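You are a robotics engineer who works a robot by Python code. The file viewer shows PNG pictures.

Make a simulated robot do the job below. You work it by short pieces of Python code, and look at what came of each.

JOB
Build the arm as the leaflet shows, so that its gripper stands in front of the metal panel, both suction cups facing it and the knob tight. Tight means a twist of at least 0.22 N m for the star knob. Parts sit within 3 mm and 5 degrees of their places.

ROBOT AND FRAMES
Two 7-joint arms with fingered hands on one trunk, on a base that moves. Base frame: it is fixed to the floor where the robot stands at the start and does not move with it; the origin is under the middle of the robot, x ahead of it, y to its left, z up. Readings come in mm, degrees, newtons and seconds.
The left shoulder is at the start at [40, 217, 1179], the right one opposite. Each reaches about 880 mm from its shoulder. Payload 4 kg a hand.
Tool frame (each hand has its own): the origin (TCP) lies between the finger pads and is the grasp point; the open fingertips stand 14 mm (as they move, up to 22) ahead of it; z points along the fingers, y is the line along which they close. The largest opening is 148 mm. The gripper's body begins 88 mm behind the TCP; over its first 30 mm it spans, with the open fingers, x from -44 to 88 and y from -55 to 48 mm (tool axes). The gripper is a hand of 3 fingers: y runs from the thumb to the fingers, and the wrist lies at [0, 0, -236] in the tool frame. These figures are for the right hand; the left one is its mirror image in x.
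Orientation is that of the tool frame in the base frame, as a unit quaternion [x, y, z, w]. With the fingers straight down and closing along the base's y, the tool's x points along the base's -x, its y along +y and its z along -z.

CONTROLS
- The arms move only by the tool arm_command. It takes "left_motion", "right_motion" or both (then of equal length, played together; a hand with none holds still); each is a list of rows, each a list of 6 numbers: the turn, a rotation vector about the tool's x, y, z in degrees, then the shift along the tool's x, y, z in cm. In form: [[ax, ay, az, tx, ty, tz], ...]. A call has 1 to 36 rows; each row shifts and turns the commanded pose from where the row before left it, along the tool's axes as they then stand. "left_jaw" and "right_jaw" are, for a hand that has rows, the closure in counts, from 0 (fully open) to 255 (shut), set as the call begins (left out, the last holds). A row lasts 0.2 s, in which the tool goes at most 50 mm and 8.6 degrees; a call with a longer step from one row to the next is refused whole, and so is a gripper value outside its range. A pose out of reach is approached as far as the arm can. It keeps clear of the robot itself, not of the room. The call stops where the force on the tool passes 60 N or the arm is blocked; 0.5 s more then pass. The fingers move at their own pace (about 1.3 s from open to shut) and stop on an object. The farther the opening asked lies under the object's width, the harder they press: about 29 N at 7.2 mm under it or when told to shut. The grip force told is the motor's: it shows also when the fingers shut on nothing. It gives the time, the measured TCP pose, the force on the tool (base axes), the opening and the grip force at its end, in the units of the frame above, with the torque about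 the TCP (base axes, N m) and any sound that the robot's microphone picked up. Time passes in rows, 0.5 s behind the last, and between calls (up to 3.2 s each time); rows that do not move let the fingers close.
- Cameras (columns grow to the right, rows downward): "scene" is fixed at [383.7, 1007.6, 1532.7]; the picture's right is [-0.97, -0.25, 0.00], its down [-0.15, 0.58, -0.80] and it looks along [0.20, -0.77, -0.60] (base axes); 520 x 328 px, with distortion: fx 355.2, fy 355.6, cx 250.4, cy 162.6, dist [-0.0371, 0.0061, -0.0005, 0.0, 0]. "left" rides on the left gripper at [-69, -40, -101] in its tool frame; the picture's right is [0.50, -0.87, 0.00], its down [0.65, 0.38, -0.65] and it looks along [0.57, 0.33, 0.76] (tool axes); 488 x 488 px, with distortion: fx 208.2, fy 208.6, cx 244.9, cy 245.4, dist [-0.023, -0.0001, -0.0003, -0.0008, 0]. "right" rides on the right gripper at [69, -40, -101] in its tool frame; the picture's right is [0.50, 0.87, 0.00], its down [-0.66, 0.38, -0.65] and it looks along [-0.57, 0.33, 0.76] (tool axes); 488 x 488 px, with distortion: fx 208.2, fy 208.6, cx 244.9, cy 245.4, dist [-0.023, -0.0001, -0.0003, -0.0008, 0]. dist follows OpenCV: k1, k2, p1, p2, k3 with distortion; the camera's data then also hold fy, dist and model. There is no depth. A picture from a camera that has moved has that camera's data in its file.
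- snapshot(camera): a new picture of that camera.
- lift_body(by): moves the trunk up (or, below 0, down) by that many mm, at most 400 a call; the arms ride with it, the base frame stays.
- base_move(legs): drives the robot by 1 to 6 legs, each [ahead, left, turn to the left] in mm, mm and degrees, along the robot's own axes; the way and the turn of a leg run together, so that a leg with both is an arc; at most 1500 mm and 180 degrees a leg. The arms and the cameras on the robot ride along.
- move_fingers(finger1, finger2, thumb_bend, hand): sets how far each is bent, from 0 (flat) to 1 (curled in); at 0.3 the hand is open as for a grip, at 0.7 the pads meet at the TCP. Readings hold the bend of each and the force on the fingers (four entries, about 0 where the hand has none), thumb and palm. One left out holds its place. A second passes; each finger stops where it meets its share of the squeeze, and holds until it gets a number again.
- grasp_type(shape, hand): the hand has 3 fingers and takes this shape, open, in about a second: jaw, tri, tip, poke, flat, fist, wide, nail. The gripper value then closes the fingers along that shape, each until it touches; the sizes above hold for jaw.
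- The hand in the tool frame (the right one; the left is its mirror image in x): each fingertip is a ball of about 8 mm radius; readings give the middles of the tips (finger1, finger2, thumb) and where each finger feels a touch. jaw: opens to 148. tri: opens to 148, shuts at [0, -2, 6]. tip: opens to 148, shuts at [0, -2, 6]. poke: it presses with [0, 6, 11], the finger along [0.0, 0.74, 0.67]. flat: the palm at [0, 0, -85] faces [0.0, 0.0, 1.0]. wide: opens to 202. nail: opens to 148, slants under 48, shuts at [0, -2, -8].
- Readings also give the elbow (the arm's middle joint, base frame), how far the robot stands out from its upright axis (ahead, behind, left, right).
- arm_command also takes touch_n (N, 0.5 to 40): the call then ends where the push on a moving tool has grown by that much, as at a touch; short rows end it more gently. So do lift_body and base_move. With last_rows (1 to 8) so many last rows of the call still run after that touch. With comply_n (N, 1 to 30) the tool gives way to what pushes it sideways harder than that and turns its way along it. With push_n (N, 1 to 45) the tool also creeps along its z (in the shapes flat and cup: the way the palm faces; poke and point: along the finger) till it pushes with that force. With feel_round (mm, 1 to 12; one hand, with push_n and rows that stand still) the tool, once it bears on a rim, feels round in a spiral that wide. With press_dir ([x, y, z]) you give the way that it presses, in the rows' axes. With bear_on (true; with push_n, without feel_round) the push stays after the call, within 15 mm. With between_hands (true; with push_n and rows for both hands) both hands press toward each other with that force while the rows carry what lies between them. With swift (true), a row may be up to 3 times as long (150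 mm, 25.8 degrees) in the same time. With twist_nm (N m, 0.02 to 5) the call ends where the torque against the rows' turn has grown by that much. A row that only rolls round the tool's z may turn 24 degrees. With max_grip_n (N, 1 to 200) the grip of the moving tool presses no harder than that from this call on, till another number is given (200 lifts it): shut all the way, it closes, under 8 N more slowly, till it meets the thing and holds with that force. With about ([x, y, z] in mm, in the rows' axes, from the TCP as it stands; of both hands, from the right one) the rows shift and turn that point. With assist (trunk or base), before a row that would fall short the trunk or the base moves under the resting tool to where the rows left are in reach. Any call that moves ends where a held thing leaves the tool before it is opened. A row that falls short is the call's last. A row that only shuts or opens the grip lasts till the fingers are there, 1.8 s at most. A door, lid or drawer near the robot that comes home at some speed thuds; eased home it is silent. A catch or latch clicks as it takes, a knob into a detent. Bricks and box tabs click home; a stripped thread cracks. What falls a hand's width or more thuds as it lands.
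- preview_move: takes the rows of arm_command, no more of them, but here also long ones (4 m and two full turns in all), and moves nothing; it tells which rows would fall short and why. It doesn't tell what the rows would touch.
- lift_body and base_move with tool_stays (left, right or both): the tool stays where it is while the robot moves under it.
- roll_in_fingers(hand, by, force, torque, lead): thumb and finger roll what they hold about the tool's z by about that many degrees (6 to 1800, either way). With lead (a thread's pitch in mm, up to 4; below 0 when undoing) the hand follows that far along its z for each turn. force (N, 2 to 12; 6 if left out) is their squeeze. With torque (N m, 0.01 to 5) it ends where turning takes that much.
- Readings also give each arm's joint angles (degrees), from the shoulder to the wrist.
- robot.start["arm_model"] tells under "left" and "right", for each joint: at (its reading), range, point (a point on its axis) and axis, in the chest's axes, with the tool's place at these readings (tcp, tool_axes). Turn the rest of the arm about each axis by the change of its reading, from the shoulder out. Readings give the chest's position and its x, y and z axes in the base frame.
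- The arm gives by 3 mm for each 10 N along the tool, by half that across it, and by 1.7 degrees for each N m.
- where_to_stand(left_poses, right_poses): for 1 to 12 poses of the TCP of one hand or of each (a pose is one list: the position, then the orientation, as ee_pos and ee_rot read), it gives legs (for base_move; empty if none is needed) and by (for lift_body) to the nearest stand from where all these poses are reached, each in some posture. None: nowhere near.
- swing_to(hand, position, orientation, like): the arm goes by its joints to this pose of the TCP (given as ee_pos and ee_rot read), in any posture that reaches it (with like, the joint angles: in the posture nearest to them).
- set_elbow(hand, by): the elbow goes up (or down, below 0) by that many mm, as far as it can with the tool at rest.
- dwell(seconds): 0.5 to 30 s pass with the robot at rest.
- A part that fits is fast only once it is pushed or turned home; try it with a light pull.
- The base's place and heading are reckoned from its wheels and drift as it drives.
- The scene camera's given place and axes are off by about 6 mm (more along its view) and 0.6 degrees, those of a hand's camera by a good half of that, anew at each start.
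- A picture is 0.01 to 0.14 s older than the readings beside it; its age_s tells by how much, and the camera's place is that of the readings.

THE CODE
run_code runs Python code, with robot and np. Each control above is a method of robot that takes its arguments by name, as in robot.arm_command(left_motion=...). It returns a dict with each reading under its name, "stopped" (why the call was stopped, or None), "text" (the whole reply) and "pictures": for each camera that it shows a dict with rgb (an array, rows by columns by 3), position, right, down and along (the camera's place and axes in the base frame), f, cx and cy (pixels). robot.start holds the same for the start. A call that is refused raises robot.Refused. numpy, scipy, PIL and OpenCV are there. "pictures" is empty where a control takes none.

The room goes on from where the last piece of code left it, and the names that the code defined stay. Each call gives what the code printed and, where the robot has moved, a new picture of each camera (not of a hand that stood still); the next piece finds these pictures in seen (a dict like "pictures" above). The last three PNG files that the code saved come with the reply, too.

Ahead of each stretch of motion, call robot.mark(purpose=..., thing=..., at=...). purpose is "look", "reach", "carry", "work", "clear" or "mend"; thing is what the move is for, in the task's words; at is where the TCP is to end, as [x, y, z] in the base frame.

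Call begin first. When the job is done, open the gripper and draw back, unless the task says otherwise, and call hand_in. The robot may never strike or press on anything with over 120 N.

Request:
begin()

```text
The code runs in /workdir/runs/start0.
t: 0.0
left_ee_pos: [316.5, 218.7, 1223.1]
left_ee_rot: [-0.001, 1.0, -0.001, 0.001]
left_force: [0.4, -0.8, -0.4]
left_ft_torque: [-0.05, 0.0, -0.02]
left_finger_gap: 148.0
left_finger_force: 0.1
left_shape: jaw
left_bend: [0.3, 0.3, 0.3]
left_finger forces: [0.0, 0.0, 0.1, 0.0, 0.1, 0.0]
left_fingertips: [[-71.0, 40.8, 6.5], [71.0, 40.7, 6.5], [-0.2, -82.1, 6.5]]
left_joint angles: [141.1, 47.8, -96.5, 117.7, -89.8, 126.8, -62.1]
left_elbow: [211.0, 466.5, 1385.3]
right_ee_pos: [442.5, -94.3, 1189.7]
right_ee_rot: [0.0, 1.0, 0.0, 0.0]
right_force: [0.6, 0.5, -0.6]
right_ft_torque: [0.01, -0.01, 0.02]
right_finger_gap: 147.9
right_finger_force: 0.2
right_shape: jaw
right_bend: [0.3, 0.3, 0.3]
right_finger forces: [0.0, 0.0, 0.0, 0.0, 0.1, 0.1]
right_fingertips: [[71.0, 40.5, 6.2], [-71.4, 41.2, 6.1], [-0.4, -82.6, 6.2]]
right_joint angles: [118.1, 25.2, -84.3, 95.0, -110.5, 131.6, 116.6]
right_elbow: [340.2, -344.9, 1344.9]
trunk travel left (down, up): [-350.0, 156.0]
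robot x, y, heading: [-0.1, 3.0, -0.1]
stands out: [525.0, 276.0, 535.0, 410.0]
chest position: [3.5, 1.2, 1178.4]
chest axes: [[1.0, 0.0, -0.0039], [0.0, 1.0, -0.0006], [0.0039, 0.0006, 1.0]]
at 0 s; pictures: scene, right, left
```

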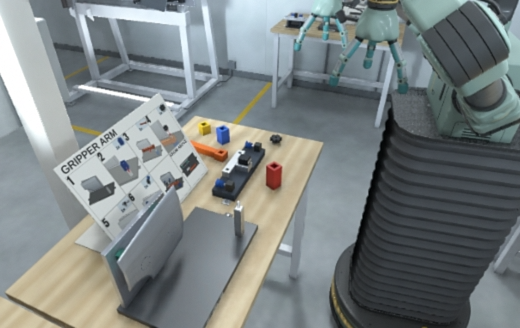

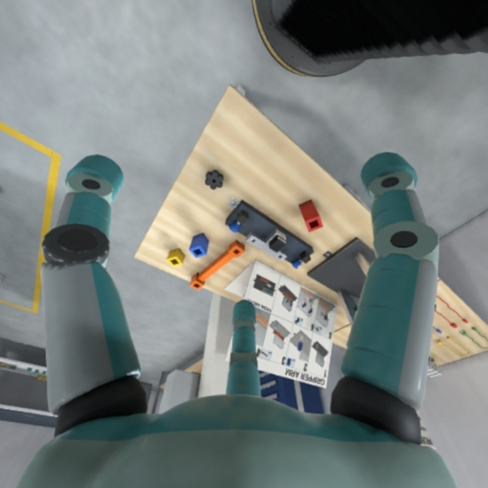

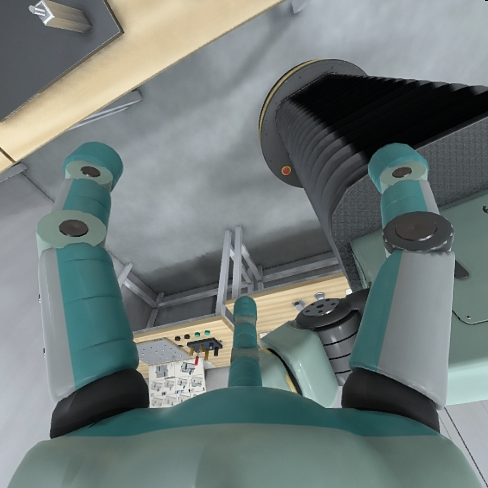

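```python
import numpy as np, cv2
from PIL import Image
print(robot.start.keys())
P=robot.start['pictures']
for k,v in P.items():
    print(k,{a:(b if a!='rgb' else b.shape) for a,b in v.items()})
def crop(img,box,s,name):
    x0,y0,x1,y1=box
    im=cv2.resize(img[y0:y1,x0:x1],None,fx=s,fy=s,interpolation=cv2.INTER_CUBIC)
    Image.fromarray(im).save(name)
crop(P['scene']['rgb'],(40,80,220,260),6,'a.png')
crop(P['scene']['rgb'],(160,100,330,260),6,'b.png')
crop(P['right']['rgb'],(130,150,380,400),4,'c.png')
print(robot.start['arm_model'])
```

```text
dict_keys(['stopped', 'text', 't', 'left_ee_pos', 'left_ee_rot', 'left_force', 'left_ft_torque', 'left_finger_gap', 'left_finger_force', 'left_shape', 'left_bend', 'left_finger forces', 'left_fingertips', 'left_joint angles', 'left_elbow', 'right_ee_pos', 'right_ee_rot', 'right_force', 'right_ft_torque', 'right_finger_gap', 'right_finger_force', 'right_shape', 'right_bend', 'right_finger forces', 'right_fingertips', 'right_joint angles', 'right_elbow', 'trunk travel left (down, up)', 'robot x, y, heading', 'stands out', 'chest position', 'chest axes', 'pictures', 'arm_model'])
scene {'position': array([ 383.7, 1007.6, 1532.7]), 'right': array([-0.9674, -0.2532,  0.    ]), 'down': array([-0.1522,  0.5813, -0.7993]), 'along': array([ 0.2024, -0.7733, -0.6009]), 'f': 355.2, 'cx': 250.4, 'cy': 162.6, 'fy': 355.6, 'dist': array([-0.0371,  0.0061, -0.0005,  0.    ,  0.    ]), 'model': 'radial', 'age_s': 0.119, 'rgb': (328, 520, 3)}
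right {'position': array([ 373.3, -133.1, 1289.2]), 'right': array([-0.4991,  0.8666,  0.0026]), 'down': array([0.6567, 0.3764, 0.6535]), 'along': array([ 0.5653,  0.3279, -0.7569]), 'f': 208.2, 'cx': 244.9, 'cy': 245.4, 'fy': 208.6, 'dist': array([-0.023 , -0.0001, -0.0003, -0.0008,  0.    ]), 'model': 'radial', 'age_s': 0.043, 'rgb': (488, 488, 3)}
left {'position': array([ 385.8,  179.7, 1324.1]), 'right': array([-0.4989, -0.8666,  0.0023]), 'down': array([-0.6548,  0.3787,  0.654 ]), 'along': array([-0.5677,  0.3248, -0.7565]), 'f': 208.2, 'cx': 244.9, 'cy': 245.4, 'fy': 208.6, 'dist': array([-0.023 , -0.0001, -0.0003, -0.0008,  0.    ]), 'model': 'radial', 'age_s': 0.039, 'rgb': (488, 488, 3)}
{'left': {'at': [141.13, 47.76, -96.51, 117.73, -89.81, 126.75, -62.13], 'range': [[-66.0, 170.0], [-23.0, 147.0], [-147.0, 147.0], [2.0, 144.0], [-164.0, 164.0], [-164.0, 164.0], [-172.0, 172.0]], 'point': [[35.4, 145.7, 1.1], [35.4, 215.8, 1.1], [81.4, 296.9, 58.7], [205.2, 466.0, 208.2], [249.8, 393.1, 247.0], [304.5, 216.4, 285.0], [304.9, 216.4, 230.0]], 'axis': [[0.0, -1.0, -0.0006], [-0.781, -0.0004, 0.6246], [-0.4199, -0.74, -0.5255], [0.7235, 0.0767, -0.6861], [-0.2897, 0.9358, -0.2008], [0.3999, 0.7662, 0.503], [-0.0075, 0.0002, 1.0]], 'slides': [False, False, False, False, False, False, False], 'tcp': [306.3, 216.3, 49.3], 'tool_axes': [[-1.0, -0.0016, -0.0075], [-0.0016, 1.0, -0.0002], [0.0075, -0.0002, -1.0]]}, 'right': {'at': [118.1, 25.2, -84.25, 95.05, -110.49, 131.62, 116.63], 'range': [[-66.0, 170.0], [-23.0, 147.0], [-147.0, 147.0], [2.0, 144.0], [-164.0, 164.0], [-164.0, 164.0], [-172.0, 172.0]], 'point': [[35.4, -147.2, 0.9], [35.4, -217.3, 0.8], [122.7, -264.0, 47.8], [336.1, -345.9, 166.2], [383.4, -273.2, 202.1], [431.4, -96.8, 249.5], [431.7, -96.7, 194.5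]], 'axis': [[0.0, -1.0, -0.0006], [0.4745, 0.0006, -0.8803], [0.7965, -0.4261, 0.429], [-0.5096, -0.0911, 0.8556], [0.2541, 0.9341, 0.2509], [-0.3852, 0.7749, -0.5012], [0.0058, 0.0016, -1.0]], 'slides': [False, False, False, False, False, False, False], 'tcp': [432.7, -96.4, 13.9], 'tool_axes': [[-1.0, 0.0001, -0.0058], [0.0001, 1.0, 0.0016], [0.0058, 0.0016, -1.0]]}}
at 0 s; pictures: a.png, b.png, c.png
```

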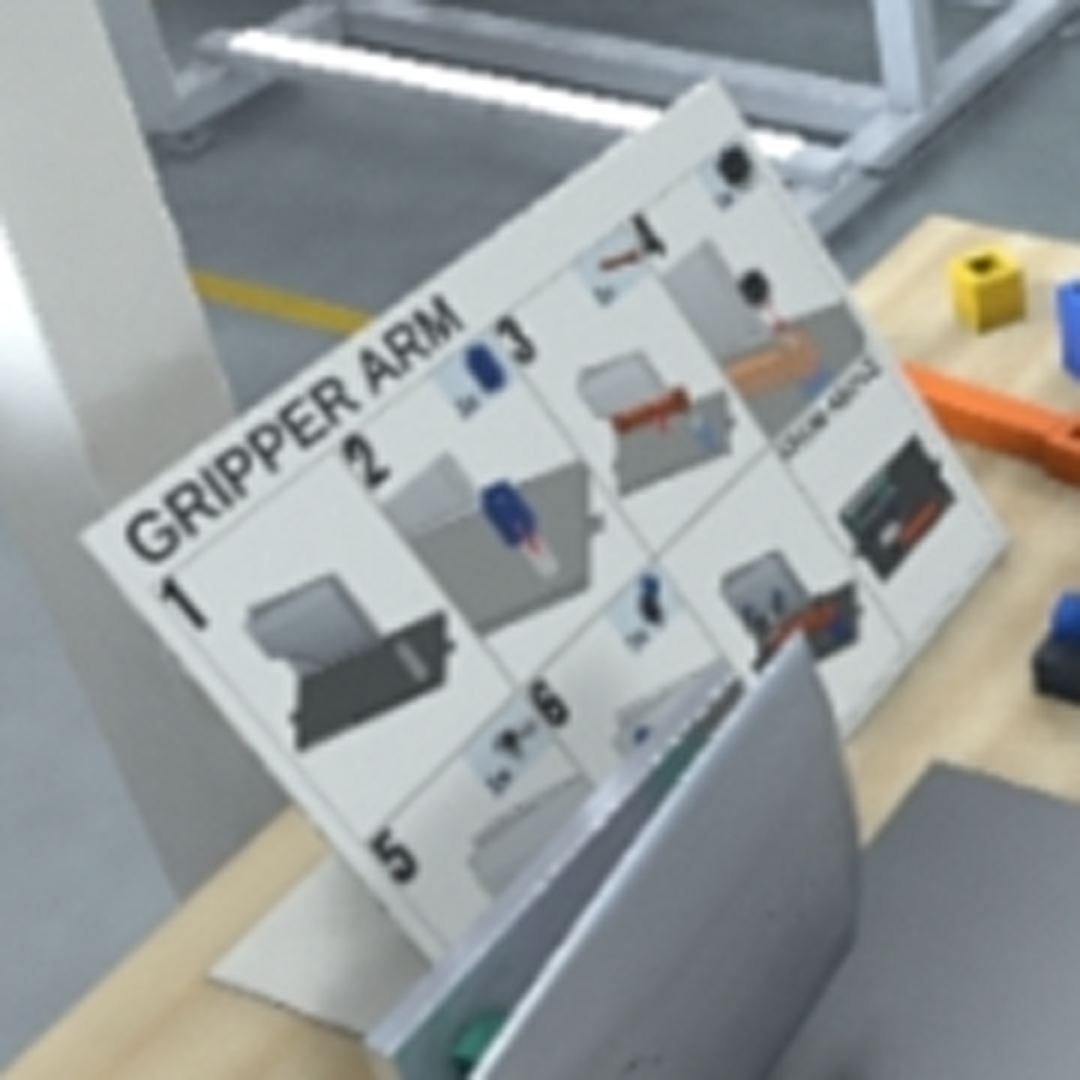

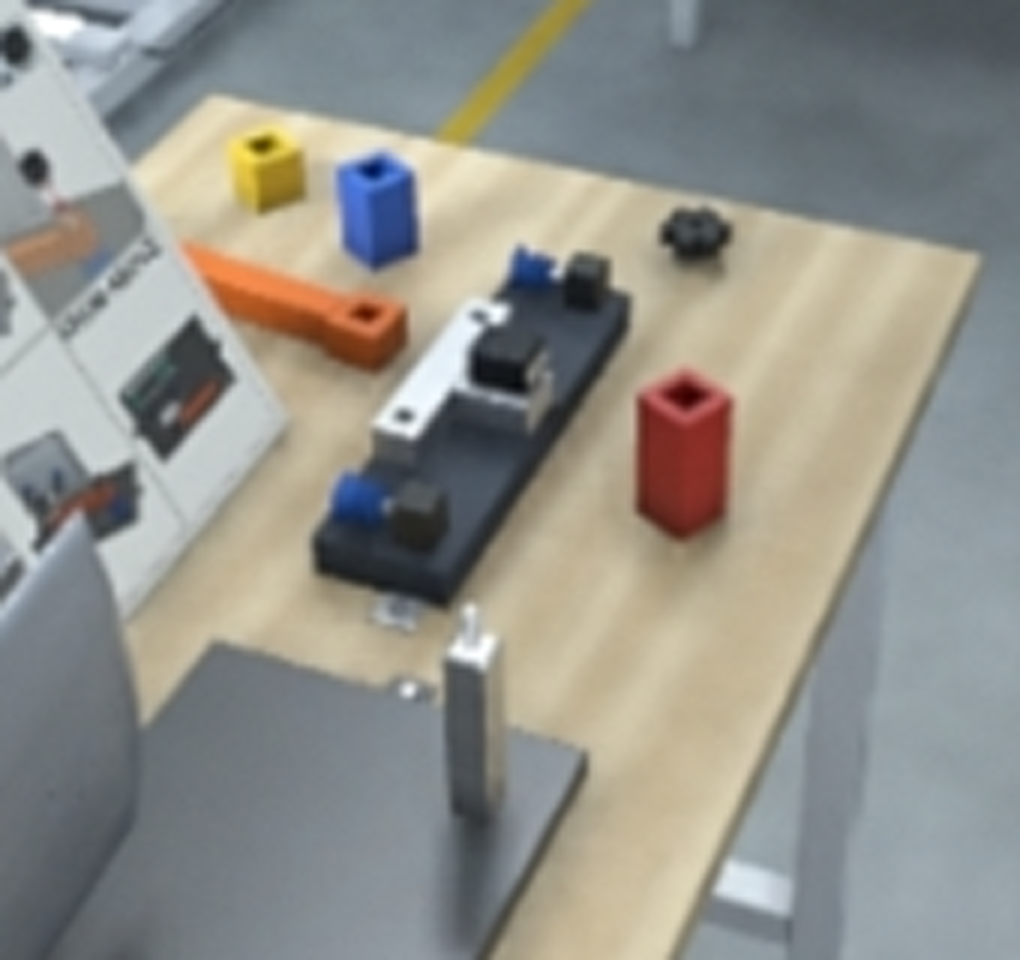

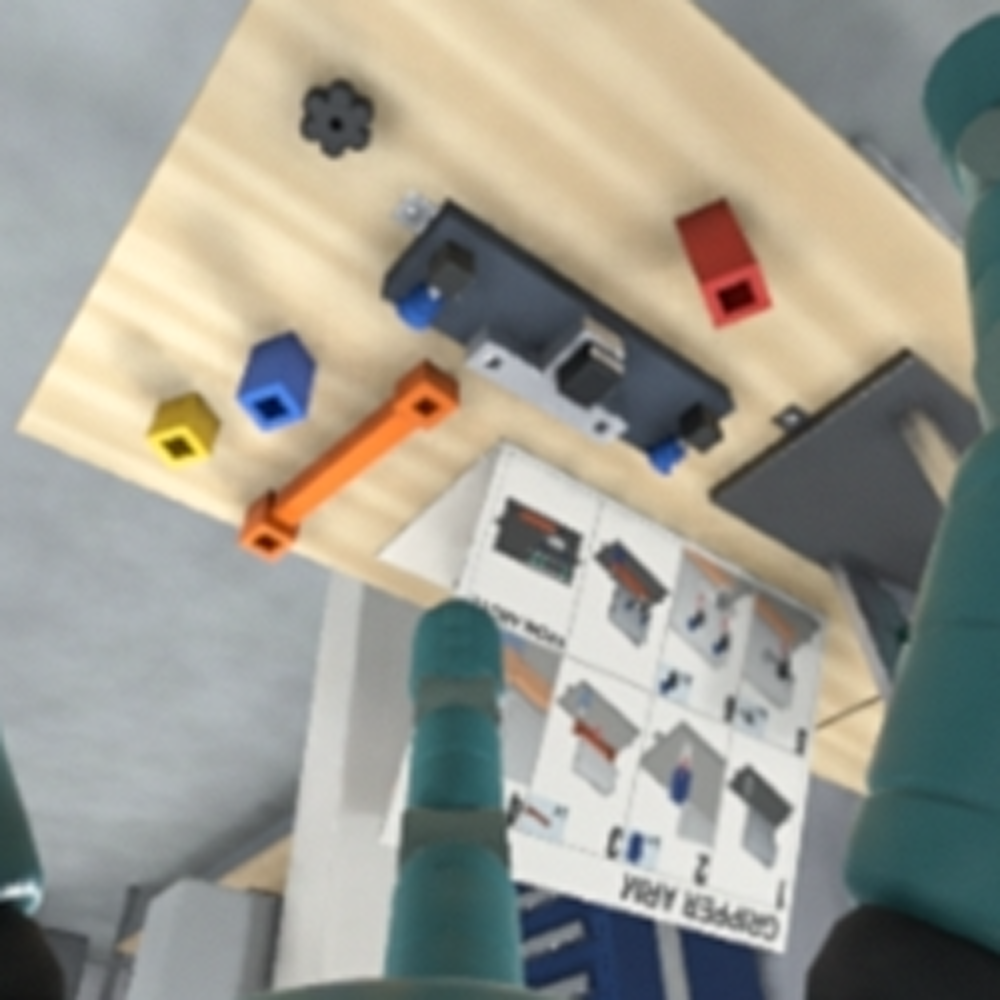

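```python
from scipy.spatial.transform import Rotation as Rot
def Kof(c): return np.array([[c['f'],0,c['cx']],[0,c['fy'],c['cy']],[0,0,1.]])
def Rof(c): return np.array([c['right'],c['down'],c['along']])
def ray(c,uv):
    p=cv2.undistortPoints(np.array([[uv]],float),Kof(c),np.array(c['dist'],float))[0,0]
    d=Rof(c).T@np.array([p[0],p[1],1.]); return np.array(c['position'],float),d/np.linalg.norm(d)
def proj(c,X):
    X=np.atleast_2d(np.array(X,float)); Y=(X-c['position'])@Rof(c).T
    uv,_=cv2.projectPoints(Y,np.zeros(3),np.zeros(3),Kof(c),np.array(c['dist'],float)); return uv[:,0]
def onz(c,uv,z):
    o,d=ray(c,uv); return o+d*(z-o[2])/d[2]
def tri(*obs):
    A=np.zeros((3,3));b=np.zeros(3);rs=[]
    for c,uv in obs:
        o,d=ray(c,uv);M=np.eye(3)-np.outer(d,d);A+=M;b+=M@o;rs.append((o,M))
    X=np.linalg.solve(A,b);return X.round(1),[round(float(np.linalg.norm(M@(X-o))),1) for o,M in rs]
S0=P['scene'];R0=P['right'];L0=P['left']
def sb(x,y): return (160+(x+.5)/6-.5,100+(y+.5)/6-.5)
def sa(x,y): return (40+(x+.5)/6-.5,80+(y+.5)/6-.5)
def rc(x,y): return (130+(x+.5)/4-.5,150+(y+.5)/4-.5)
np.set_printoptions(suppress=True,precision=2,linewidth=150)
for n,a,b in [('corner',sb(980,255),(231,85)),('corner2',sb(212,95),rc(18,430)),('yellow',sb(263,145),rc(177,445)),('blue',sb(375,168),rc(270,407)),('red',sb(685,392),rc(737,297)),('knob',sb(697,225),rc(337,123)),('armhole',sb(368,313),rc(424,405)),('Th1',sb(480,316),rc(493,362)),('Th2',sb(404,414),rc(600,427)),('blk',sb(508,345),rc(585,380)),('cup1',sb(587,265),rc(447,272)),('cup2',sb(420,498),rc(703,435)),('plate c',sb(217,643),rc(713,497)),('plate c2',sb(585,750),rc(908,352)),('leafTL',sa(80,538),rc(785,950)),('leafBR',sa(1008,545),rc(500,445))]:
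    print(n,*tri((S0,a),(R0,b)))
print('post',tri((S0,sb(470,650)),(L0,(41,14))))
print('posttop',tri((S0,sb(470,605)),(L0,(32,8))))
crop(L0['rgb'],(0,0,160,160),6,'a.png')
crop(S0['rgb'],(80,170,280,328),5,'b.png')
```

```text
corner [ 404.6 -142.3  790.1] [3.0, 3.0]
corner2 [ 949.2 -207.9  799.5] [9.4, 9.4]
yellow [864.3 -94.  835.1] [7.8, 7.8]
blue [773.3 -50.9 856.1] [7.1, 7.1]
red [535.9 155.4 876.8] [3.1, 3.1]
knob [579.8 -93.  817.6] [6.2, 6.2]
armhole [744.6  54.4 823.9] [7.0, 7.0]
Th1 [671.7  69.  843.3] [5.7, 5.7]
Th2 [684.4 168.3 845.5] [5.2, 5.2]
blk [640.5 120.8 864.8] [5.1, 5.1]
cup1 [624.6   5.7 843.6] [4.7, 4.7]
cup2 [652.6 237.3 849.2] [3.5, 3.5]
plate c [729.3 324.9 812.7] [3.4, 3.4]
plate c2 [538.5 347.2 810.3] [1.0, 1.0]
leafTL [ 955.9  532.1 1066.5] [6.4, 6.4]
leafBR [767.  137.6 802.4] [9.6, 9.6]
post (array([579.2, 391.9, 906.8]), [2.2, 2.2])
posttop (array([579.9, 386.3, 926.9]), [1.7, 1.7])
at 0 s; pictures: a.png, b.png
```

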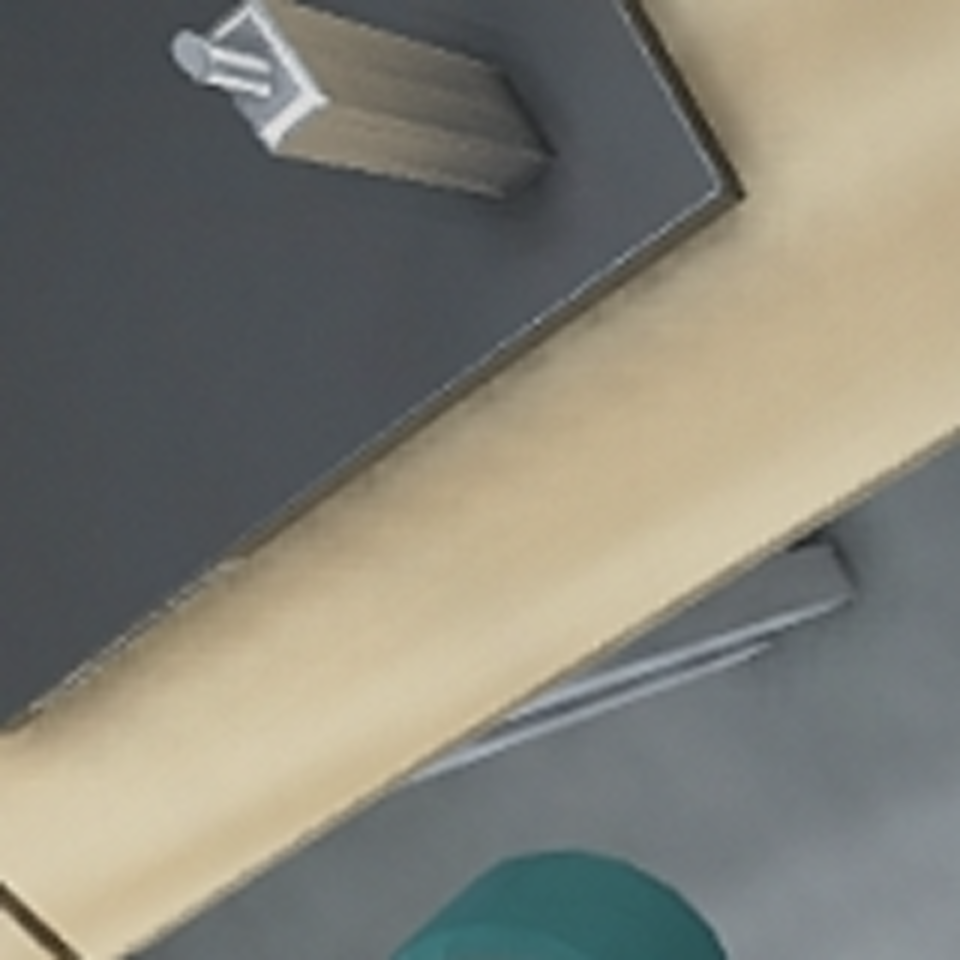

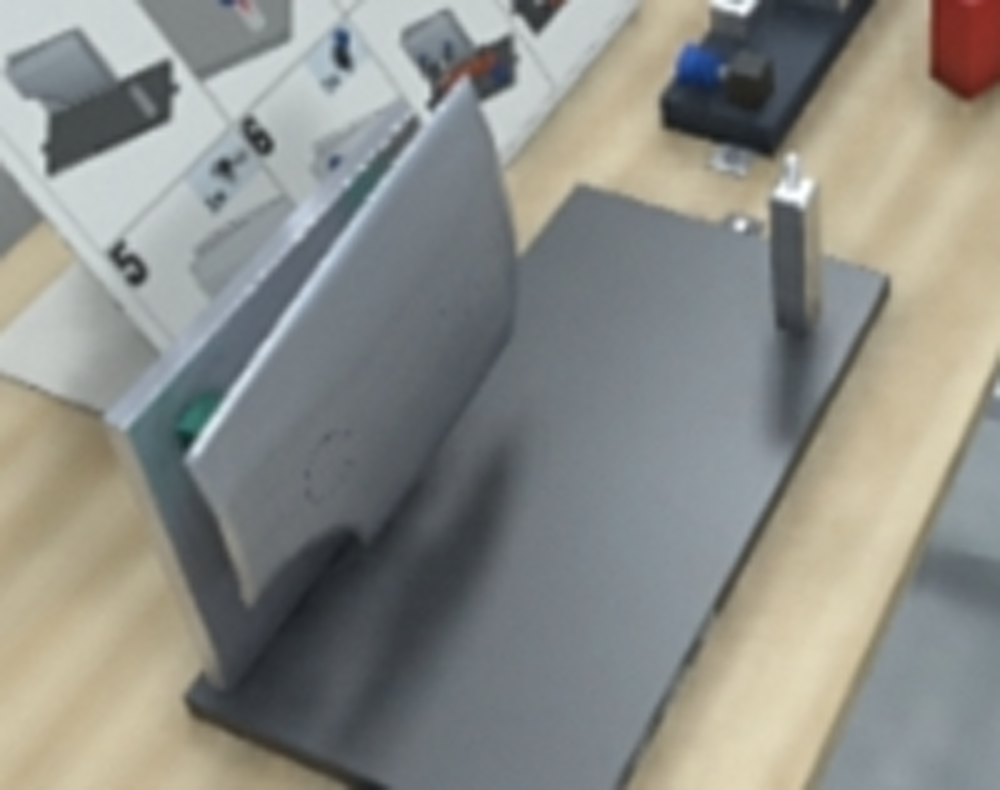

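```python
def warp(c,O,U,V,w,h,s):
    # plane picture: O origin (top-left), U right, V down (unit), size w,h mm, s px/mm
    xs,ys=np.meshgrid((np.arange(int(w*s))+.5)/s,(np.arange(int(h*s))+.5)/s)
    X=np.array(O,float)+xs[...,None]*np.array(U,float)+ys[...,None]*np.array(V,float)
    Y=(X-c['position'])@Rof(c).T
    x=Y[...,0]/Y[...,2];y=Y[...,1]/Y[...,2];r2=x*x+y*y;k1,k2,p1,p2,k3=c['dist']
    g=1+k1*r2+k2*r2*r2
    u=c['f']*(x*g+2*p1*x*y+p2*(r2+2*x*x))+c['cx'];v=c['fy']*(y*g+p1*(r2+2*y*y)+2*p2*x*y)+c['cy']
    bad=(Y[...,2]<=0)|(r2>4);u[bad]=-1;v[bad]=-1
    return cv2.remap(c['rgb'],u.astype(np.float32),v.astype(np.float32),cv2.INTER_CUBIC)
def quad(img,pts,w,h):
    H=cv2.getPerspectiveTransform(np.float32(pts),np.float32([[0,0],[w,0],[w,h],[0,h]]))
    return cv2.warpPerspective(img,H,(w,h),flags=cv2.INTER_CUBIC)
Image.fromarray(quad(R0['rgb'],[rc(785,950),rc(380,843),rc(500,445),rc(830,607)],1260,890)).save('a.png')
print(tri((S0,sa(715,75)),(R0,rc(380,843))))
a=warp(S0,(1000,800,800),(0,-1,0),(-1,0,0),1050,650,1.2)
b=warp(R0,(1000,800,800),(0,-1,0),(-1,0,0),1050,650,1.2)
Image.fromarray(a).save('b.png');Image.fromarray(b).save('c.png')
import inspect
print([m for m in dir(robot) if not m.startswith('_')])
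```

```text
(array([ 908.7,  117.9, 1064.1]), [9.0, 9.0])
['Refused', 'start']
at 0 s; pictures: a.png, b.png, c.png
```

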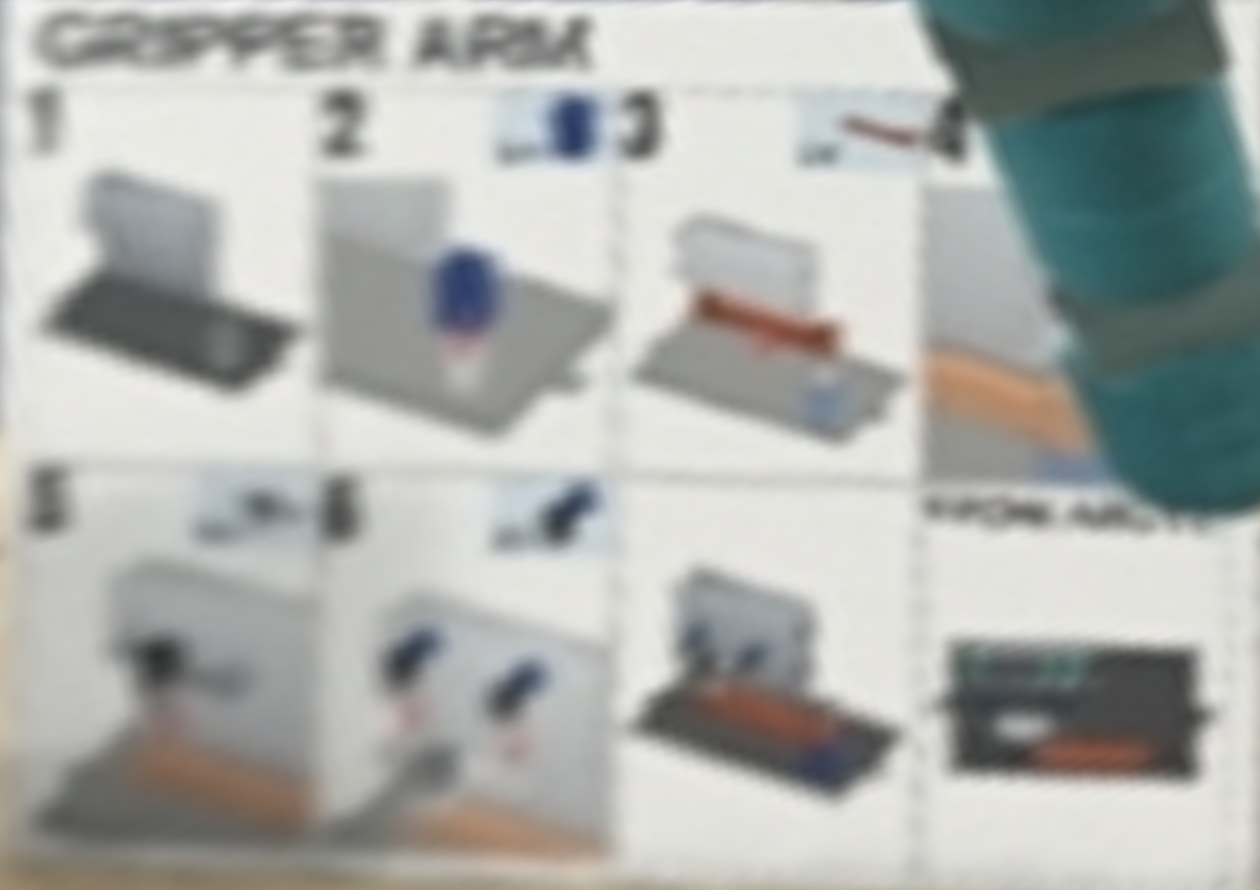

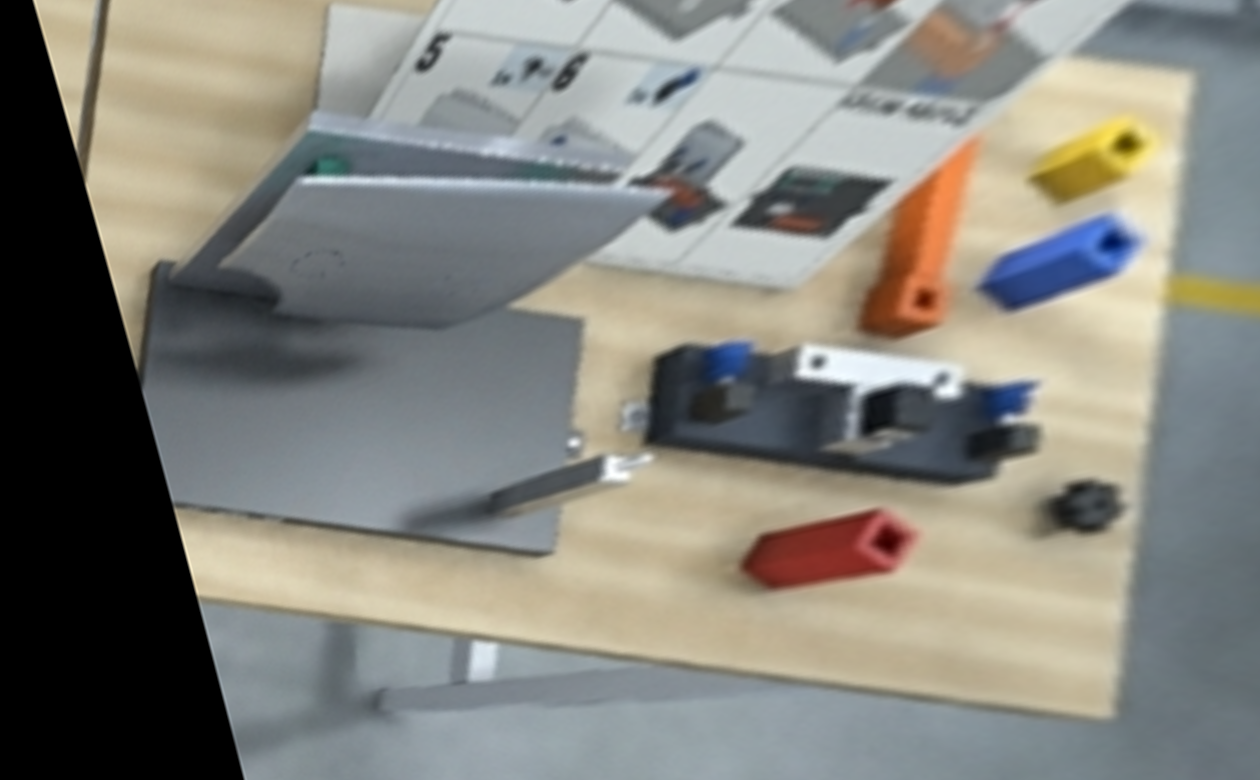

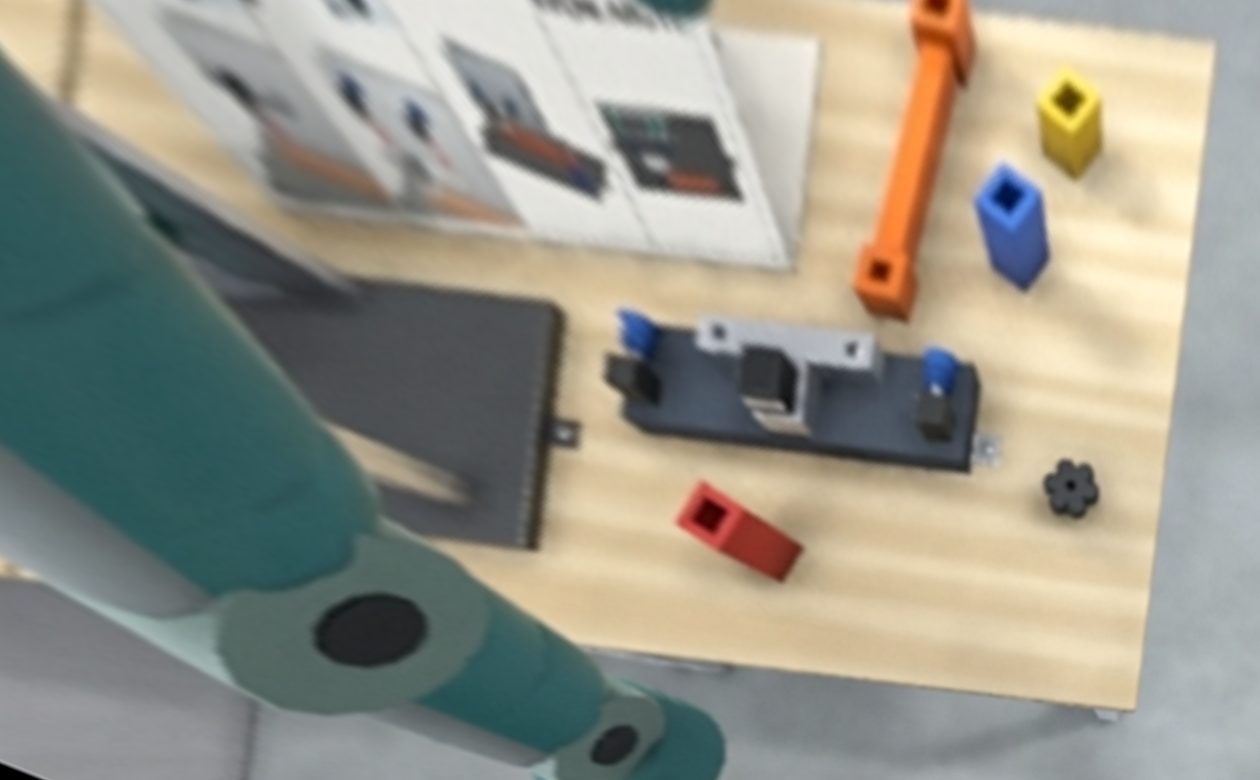

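```python
from scipy.optimize import least_squares
AM=robot.start['arm_model']
def fk(side,q,full=False):
    m=AM[side];Rm=np.eye(3);t=np.zeros(3);pts=[]
    for i in range(7):
        a=np.array(m['axis'][i]);a=a/np.linalg.norm(a);p=np.array(m['point'][i])
        pts.append(Rm@p+t)
        Ri=Rot.from_rotvec(a*np.radians(q[i]-m['at'][i])).as_matrix()
        t=t+Rm@(p-Ri@p);Rm=Rm@Ri
    T=Rm@np.array(m['tcp'])+t;A=Rm@np.array(m['tool_axes']).T
    return (T,A,np.array(pts)) if full else (T,A)
def Rz(d): return Rot.from_euler('z',d,degrees=True).as_matrix()
RD=np.diag([-1.,1,-1])
def Rdown(psi): return Rz(psi)@RD
def quat(Rm): return Rot.from_matrix(Rm).as_quat().tolist()
def ik(side,base,pos,Rm,q0,zc=1178.4,w=0.02):
    Rb=Rz(base[2]);c=np.array([base[0],base[1],zc])+Rb@np.array([3.5,0,0])
    p=Rb.T@(np.array(pos)-c);Rr=Rb.T@Rm
    rg=np.array(AM[side]['range'])
    def f(q):
        T,A=fk(side,q);return np.r_[T-p,300*Rot.from_matrix(A@Rr.T).as_rotvec(),w*(q-q0)]
    s=least_squares(f,np.clip(q0,rg[:,0]+1,rg[:,1]-1),bounds=(rg[:,0],rg[:,1]))
    el=Rb@fk(side,s.x,True)[2][3]+c
    return s.x,np.linalg.norm(s.fun[:6]),el
tg=[('look',(680,300,1050),-40),('blue',(773,-51,840),-20),('post',(579,390,950),20),('armpick',(830,33,815),-15),('armplace',(589,477,900),83),('knob',(580,-93,812),0),('post',(579,390,930),0),('T',(640,121,855),23),('Tpl',(599,564,950),23),('cup2',(653,237,840),23),('c2',(652,610,940),23),('cup1',(625,6,840),23),('c1',(640,510,940),23)]
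for base in [(150,390,30),(180,400,20),(150,350,25)]:
    q=np.array(AM['right']['at']);print(base)
    for n,p,ps in tg:
        q,e,el=ik('right',base,p,Rdown(ps),q);print('  ',n,q.round(0),round(e,1),el.round(0))
print(robot.where_to_stand(right_poses=[list(p)+quat(Rdown(ps)) for n,p,ps in tg[1:]]))
Image.fromarray(warp(L0,(700,1600,0),(0,-1,0),(-1,0,0),2400,2000,0.45)).save('a.png')
Image.fromarray(warp(S0,(700,1600,0),(0,-1,0),(-1,0,0),2400,2000,0.45)).save('b.png')
```

```text
(150, 390, 30)
   look [ 102.   64.  -85.  113. -125.  128.  165.] 0.0 [ 607.   38. 1220.]
   blue [  81.   88. -102.   70. -107.   83.   97.] 0.0 [ 510.  -74. 1166.]
   post [  95.   51.  -96.  131. -121.  105.  146.] 0.0 [ 643.  119. 1201.]
   armpick [  77.   74.  -99.   62. -106.   82.   98.] 0.0 [ 571.  -14. 1145.]
   armplace [  94.   36. -105.  117. -120.   93.   90.] 0.0 [ 658.  213. 1196.]
   knob [  88.  118. -115.  105. -117.   76.   87.] 0.0 [ 335. -143. 1172.]
   post [  94.   51.  -98.  131. -123.  102.  168.] 0.0 [ 644.  120. 1192.]
   T [  85.   94. -104.  122. -126.   88.  101.] 0.0 [ 480.  -93. 1171.]
   Tpl [  93.   24.  -93.  101. -122.  107.  140.] 0.0 [ 652.  290. 1194.]
   cup2 [  83.   75. -103.  121. -128.   88.  119.] 0.0 [ 570.  -17. 1157.]
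   c2 [  92.   17.  -95.   81. -119.  104.  128.] 0.0 [ 642.  331. 1193.]
   cup1 [  81.  107. -104.  113. -120.   80.   82.] 0.0 [ 405. -128. 1184.]
   c1 [  93.   33.  -95.  103. -121.  105.  134.] 0.0 [ 658.  232. 1192.]
(180, 400, 20)
   look [  99.   52.  -81.  113. -125.  128.  166.] 0.0 [ 612.   37. 1221.]
   blue [  75.   78.  -92.   72. -114.   88.   98.] 0.0 [ 506.  -86. 1152.]
   post [  90.   39.  -89.  129. -125.  111.  144.] 0.0 [ 646.  119. 1180.]
   armpick [  74.   64.  -90.   63. -116.   88.   98.] 0.0 [ 568.  -25. 1127.]
   armplace [  90.   25.  -99.  115. -124.   98.   87.] 0.0 [ 657.  209. 1176.]
   knob [  85.  107. -113.  107. -118.   75.   90.] 0.0 [ 338. -154. 1174.]
   post [  92.   39.  -96.  129. -123.  103.  168.] 0.0 [ 646.  120. 1189.]
   T [  88.   82. -106.  122. -126.   89.  102.] 0.0 [ 488. -100. 1168.]
   Tpl [  93.   12.  -93.   98. -121.  106.  140.] 0.0 [ 648.  289. 1197.]
   cup2 [  84.   63. -104.  121. -129.   90.  120.] 0.0 [ 576.  -20. 1153.]
   c2 [  92.    5.  -95.   78. -119.  104.  127.] 0.0 [ 636.  332. 1194.]
   cup1 [  82.   96. -104.  115. -123.   83.   83.] 0.0 [ 407. -139. 1173.]
   c1 [  91.   21.  -93.  101. -122.  106.  133.] 0.0 [ 657.  231. 1188.]
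(150, 350, 25)
   look [  98.   51.  -82.  107. -126.  128.  167.] 0.0 [ 616.   36. 1221.]
   blue [  75.   79.  -92.   74. -114.   87.  104.] 0.0 [ 512. -111. 1154.]
   post [  91.   38.  -91.  122. -124.  109.  144.] 0.0 [ 640.  117. 1186.]
   armpick [  74.   64.  -92.   62. -114.   87.  102.] 0.0 [ 573.  -42. 1129.]
   armplace [  91.   24. -100.  106. -121.   97.   85.] 0.0 [ 642.  207. 1182.]
   knob [  86.  108. -114.  111. -120.   76.   98.] 0.0 [ 350. -190. 1173.]
   post [  93.   38.  -97.  122. -122.  101.  167.] 0.0 [ 640.  119. 1194.]
   T [  90.   80. -108.  121. -126.   89.  108.] 0.0 [ 510. -113. 1169.]
   Tpl [  94.   11.  -95.   88. -118.  104.  136.] 0.0 [ 624.  286. 1204.]
   cup2 [  85.   61. -105.  117. -127.   88.  123.] 0.0 [ 588.  -23. 1156.]
   c2 [  93.    3.  -97.   64. -116.  103.  121.] 0.0 [ 603.  336. 1196.]
   cup1 [  83.   95. -105.  116. -123.   84.   90.] 0.0 [ 426. -165. 1172.]
   c1 [  92.   20.  -95.   91. -120.  104.  130.] 0.0 [ 638.  231. 1193.]
{'stopped': None, 'text': 'legs: [[150.0, 225.0, 0.0], [0.0, 0.0, 60.0]]\nby: 0.0', 'legs': [[150.0, 225.0, 0.0], [0.0, 0.0, 60.0]], 'by': 0.0, 'pictures': {}}
at 0 s; pictures: scene, a.png, b.png
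```

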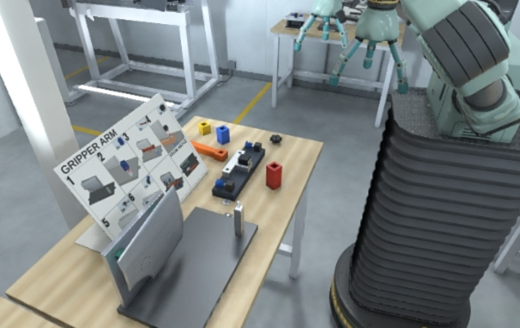

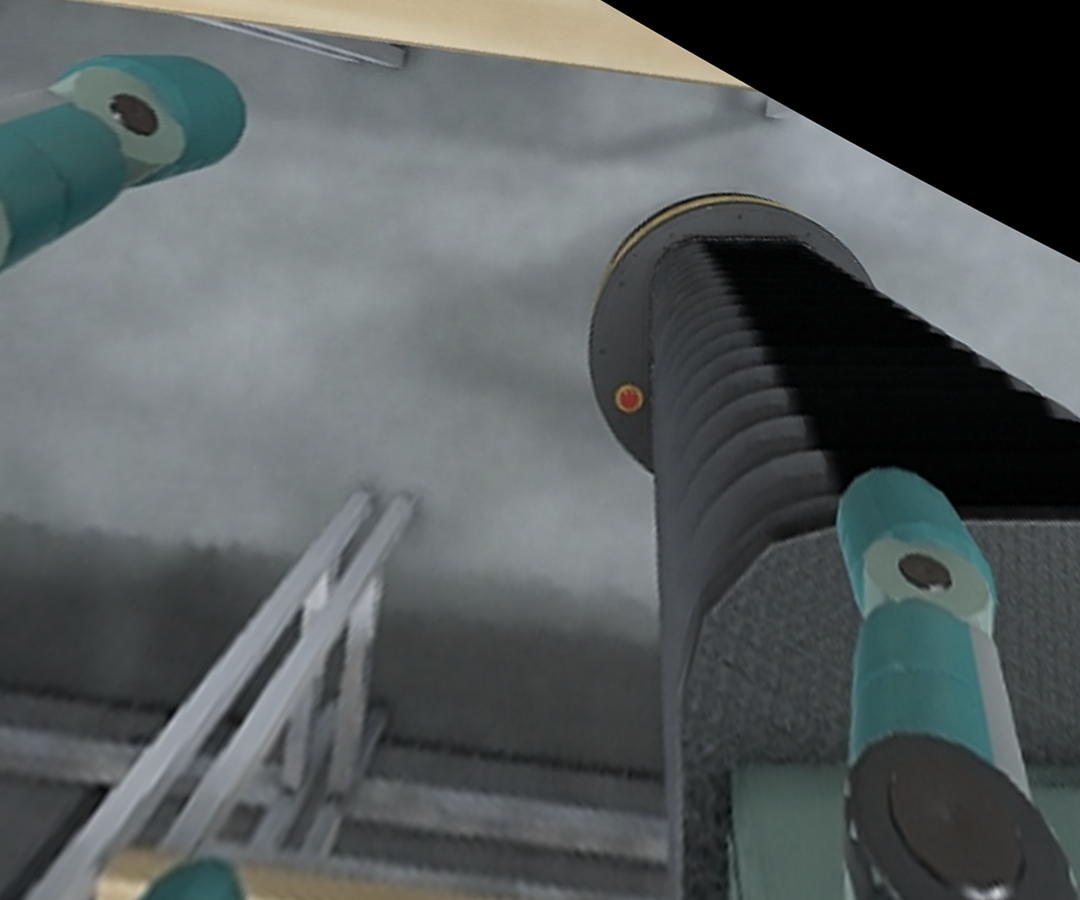

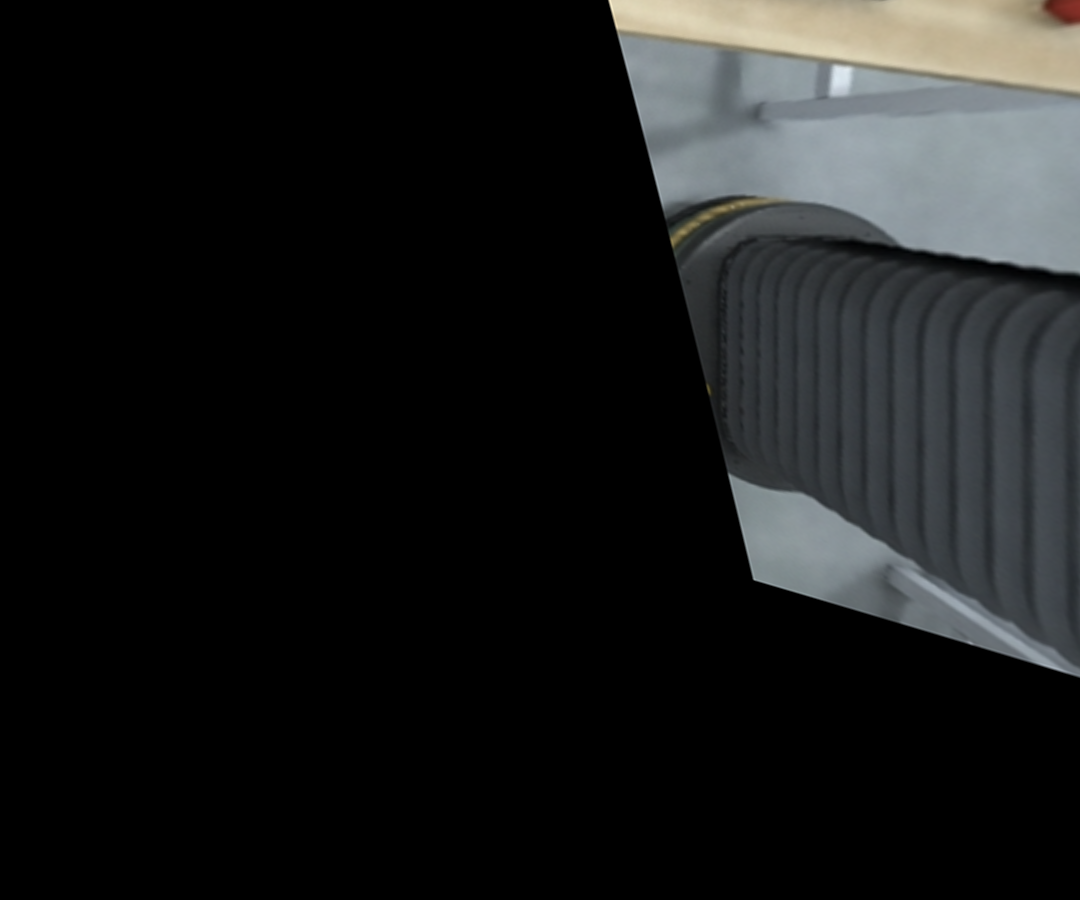

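```python
def snap(cam,n=4):
    cs=[robot.snapshot(camera=cam)['pictures'][cam] for i in range(n)]
    c=dict(cs[-1]);c['rgb']=np.clip(np.mean([x['rgb'].astype(float) for x in cs],0)+.5,0,255).astype(np.uint8);return c
S0=snap('scene',6);R0=snap('right',4)
V={'r0':R0}
robot.mark(purpose='reach',thing='blue spacer (stand at the table)',at=[602,449,1190])
r=robot.base_move(legs=[[0,0,25],[292,247,0]])
print(r['text'])
```

```text
t: 3.5
left_ee_pos: [346.2, 678.1, 1223.0]
left_ee_rot: [-0.223, 0.975, -0.002, -0.002]
left_force: [0.5, 0.6, -0.4]
left_ft_torque: [-0.05, 0.02, -0.03]
left_finger_gap: 148.0
left_finger_force: 0.1
left_shape: jaw
left_bend: [0.3, 0.3, 0.3]
left_finger forces: [0.0, 0.0, 0.0, 0.0, 0.0, 0.0]
left_fingertips: [[-71.0, 40.8, 6.5], [71.0, 40.7, 6.5], [-0.2, -82.1, 6.5]]
left_joint angles: [141.2, 47.6, -96.1, 118.1, -89.4, 126.7, -61.5]
left_elbow: [143.1, 853.2, 1386.1]
right_ee_pos: [596.3, 450.0, 1187.0]
right_ee_rot: [-0.222, 0.975, -0.002, -0.002]
right_force: [0.3, 0.3, -0.3]
right_ft_torque: [-0.04, -0.01, 0.02]
right_finger_gap: 147.9
right_finger_force: 0.0
right_shape: jaw
right_bend: [0.3, 0.3, 0.3]
right_finger forces: [0.0, 0.0, 0.1, 0.1, 0.0, 0.0]
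right_fingertips: [[71.0, 40.5, 6.2], [-71.4, 41.2, 6.1], [-0.4, -82.6, 6.2]]
right_joint angles: [118.2, 25.6, -84.1, 95.7, -110.4, 131.8, 116.9]
right_elbow: [611.7, 173.1, 1342.3]
trunk travel left (down, up): [-350.0, 156.0]
robot x, y, heading: [154.7, 341.7, 25.7]
stands out: [527.0, 276.0, 538.0, 408.0]
chest position: [161.5, 351.3, 1177.0]
chest axes: [[0.9016, 0.4325, -0.0078], [-0.4325, 0.9016, -0.0038], [0.0054, 0.0068, 1.0]]
at 4 s; pictures: scene, right, left
```

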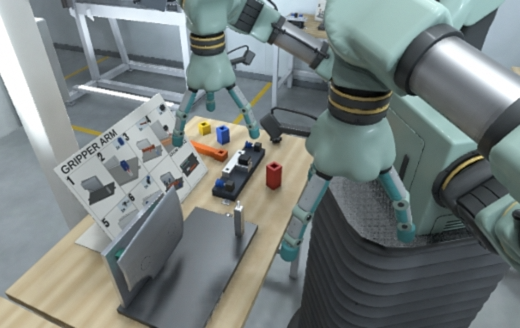

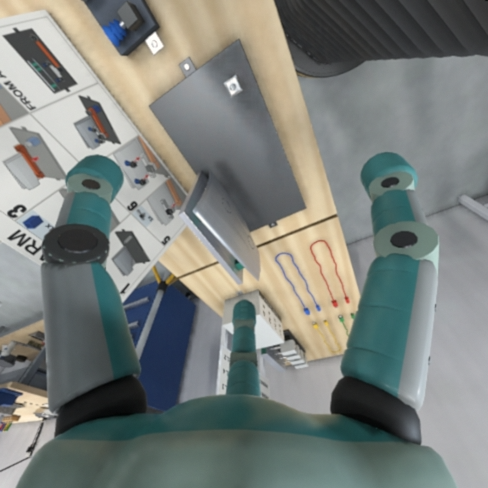

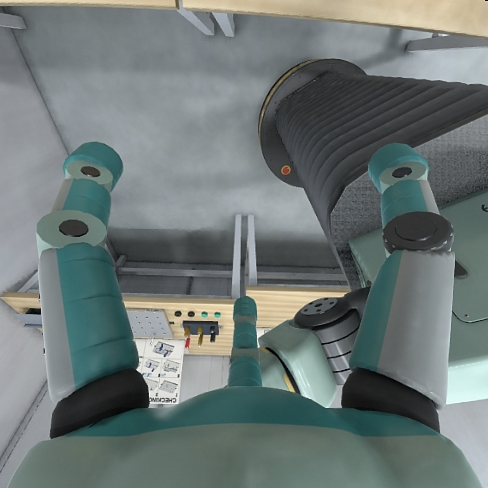

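```python
rr=robot.snapshot(camera='right');print(rr['text'])
V['r1']=snap('right',4);S1=snap('scene',4)
print({a:b for a,b in V['r1'].items() if a!='rgb'})
TL=np.array([955.9,532.1,1066.5]);TR=np.array([908.7,117.9,1064.1]);BR=np.array([767,137.6,802.4])
U=(TR-TL)/np.linalg.norm(TR-TL);W=BR-TR;W-=U*(W@U);print(np.linalg.norm(TR-TL),np.linalg.norm(W));W/=np.linalg.norm(W)
def leaf(c,s=2.8): return warp(c,TL-20*U-20*W,U,W,460,340,s)
Image.fromarray(leaf(V['r1'])).save('a.png')
Image.fromarray(warp(V['r1'],(800,740,810),(0,-1,0),(-1,0,0),560,340,2.2)).save('b.png')
```

```text
taken
{'position': array([ 549.7,  386.1, 1289.2]), 'right': array([-0.83,  0.56,  0.  ]), 'down': array([0.43, 0.63, 0.65]), 'along': array([ 0.37,  0.54, -0.76]), 'f': 208.2, 'cx': 244.9, 'cy': 245.4, 'fy': 208.6, 'dist': array([-0.02, -0.  , -0.  , -0.  ,  0.  ]), 'model': 'radial', 'age_s': 0.036}
416.8875627792223 298.2444918569631
at 4 s; pictures: a.png, b.png
```

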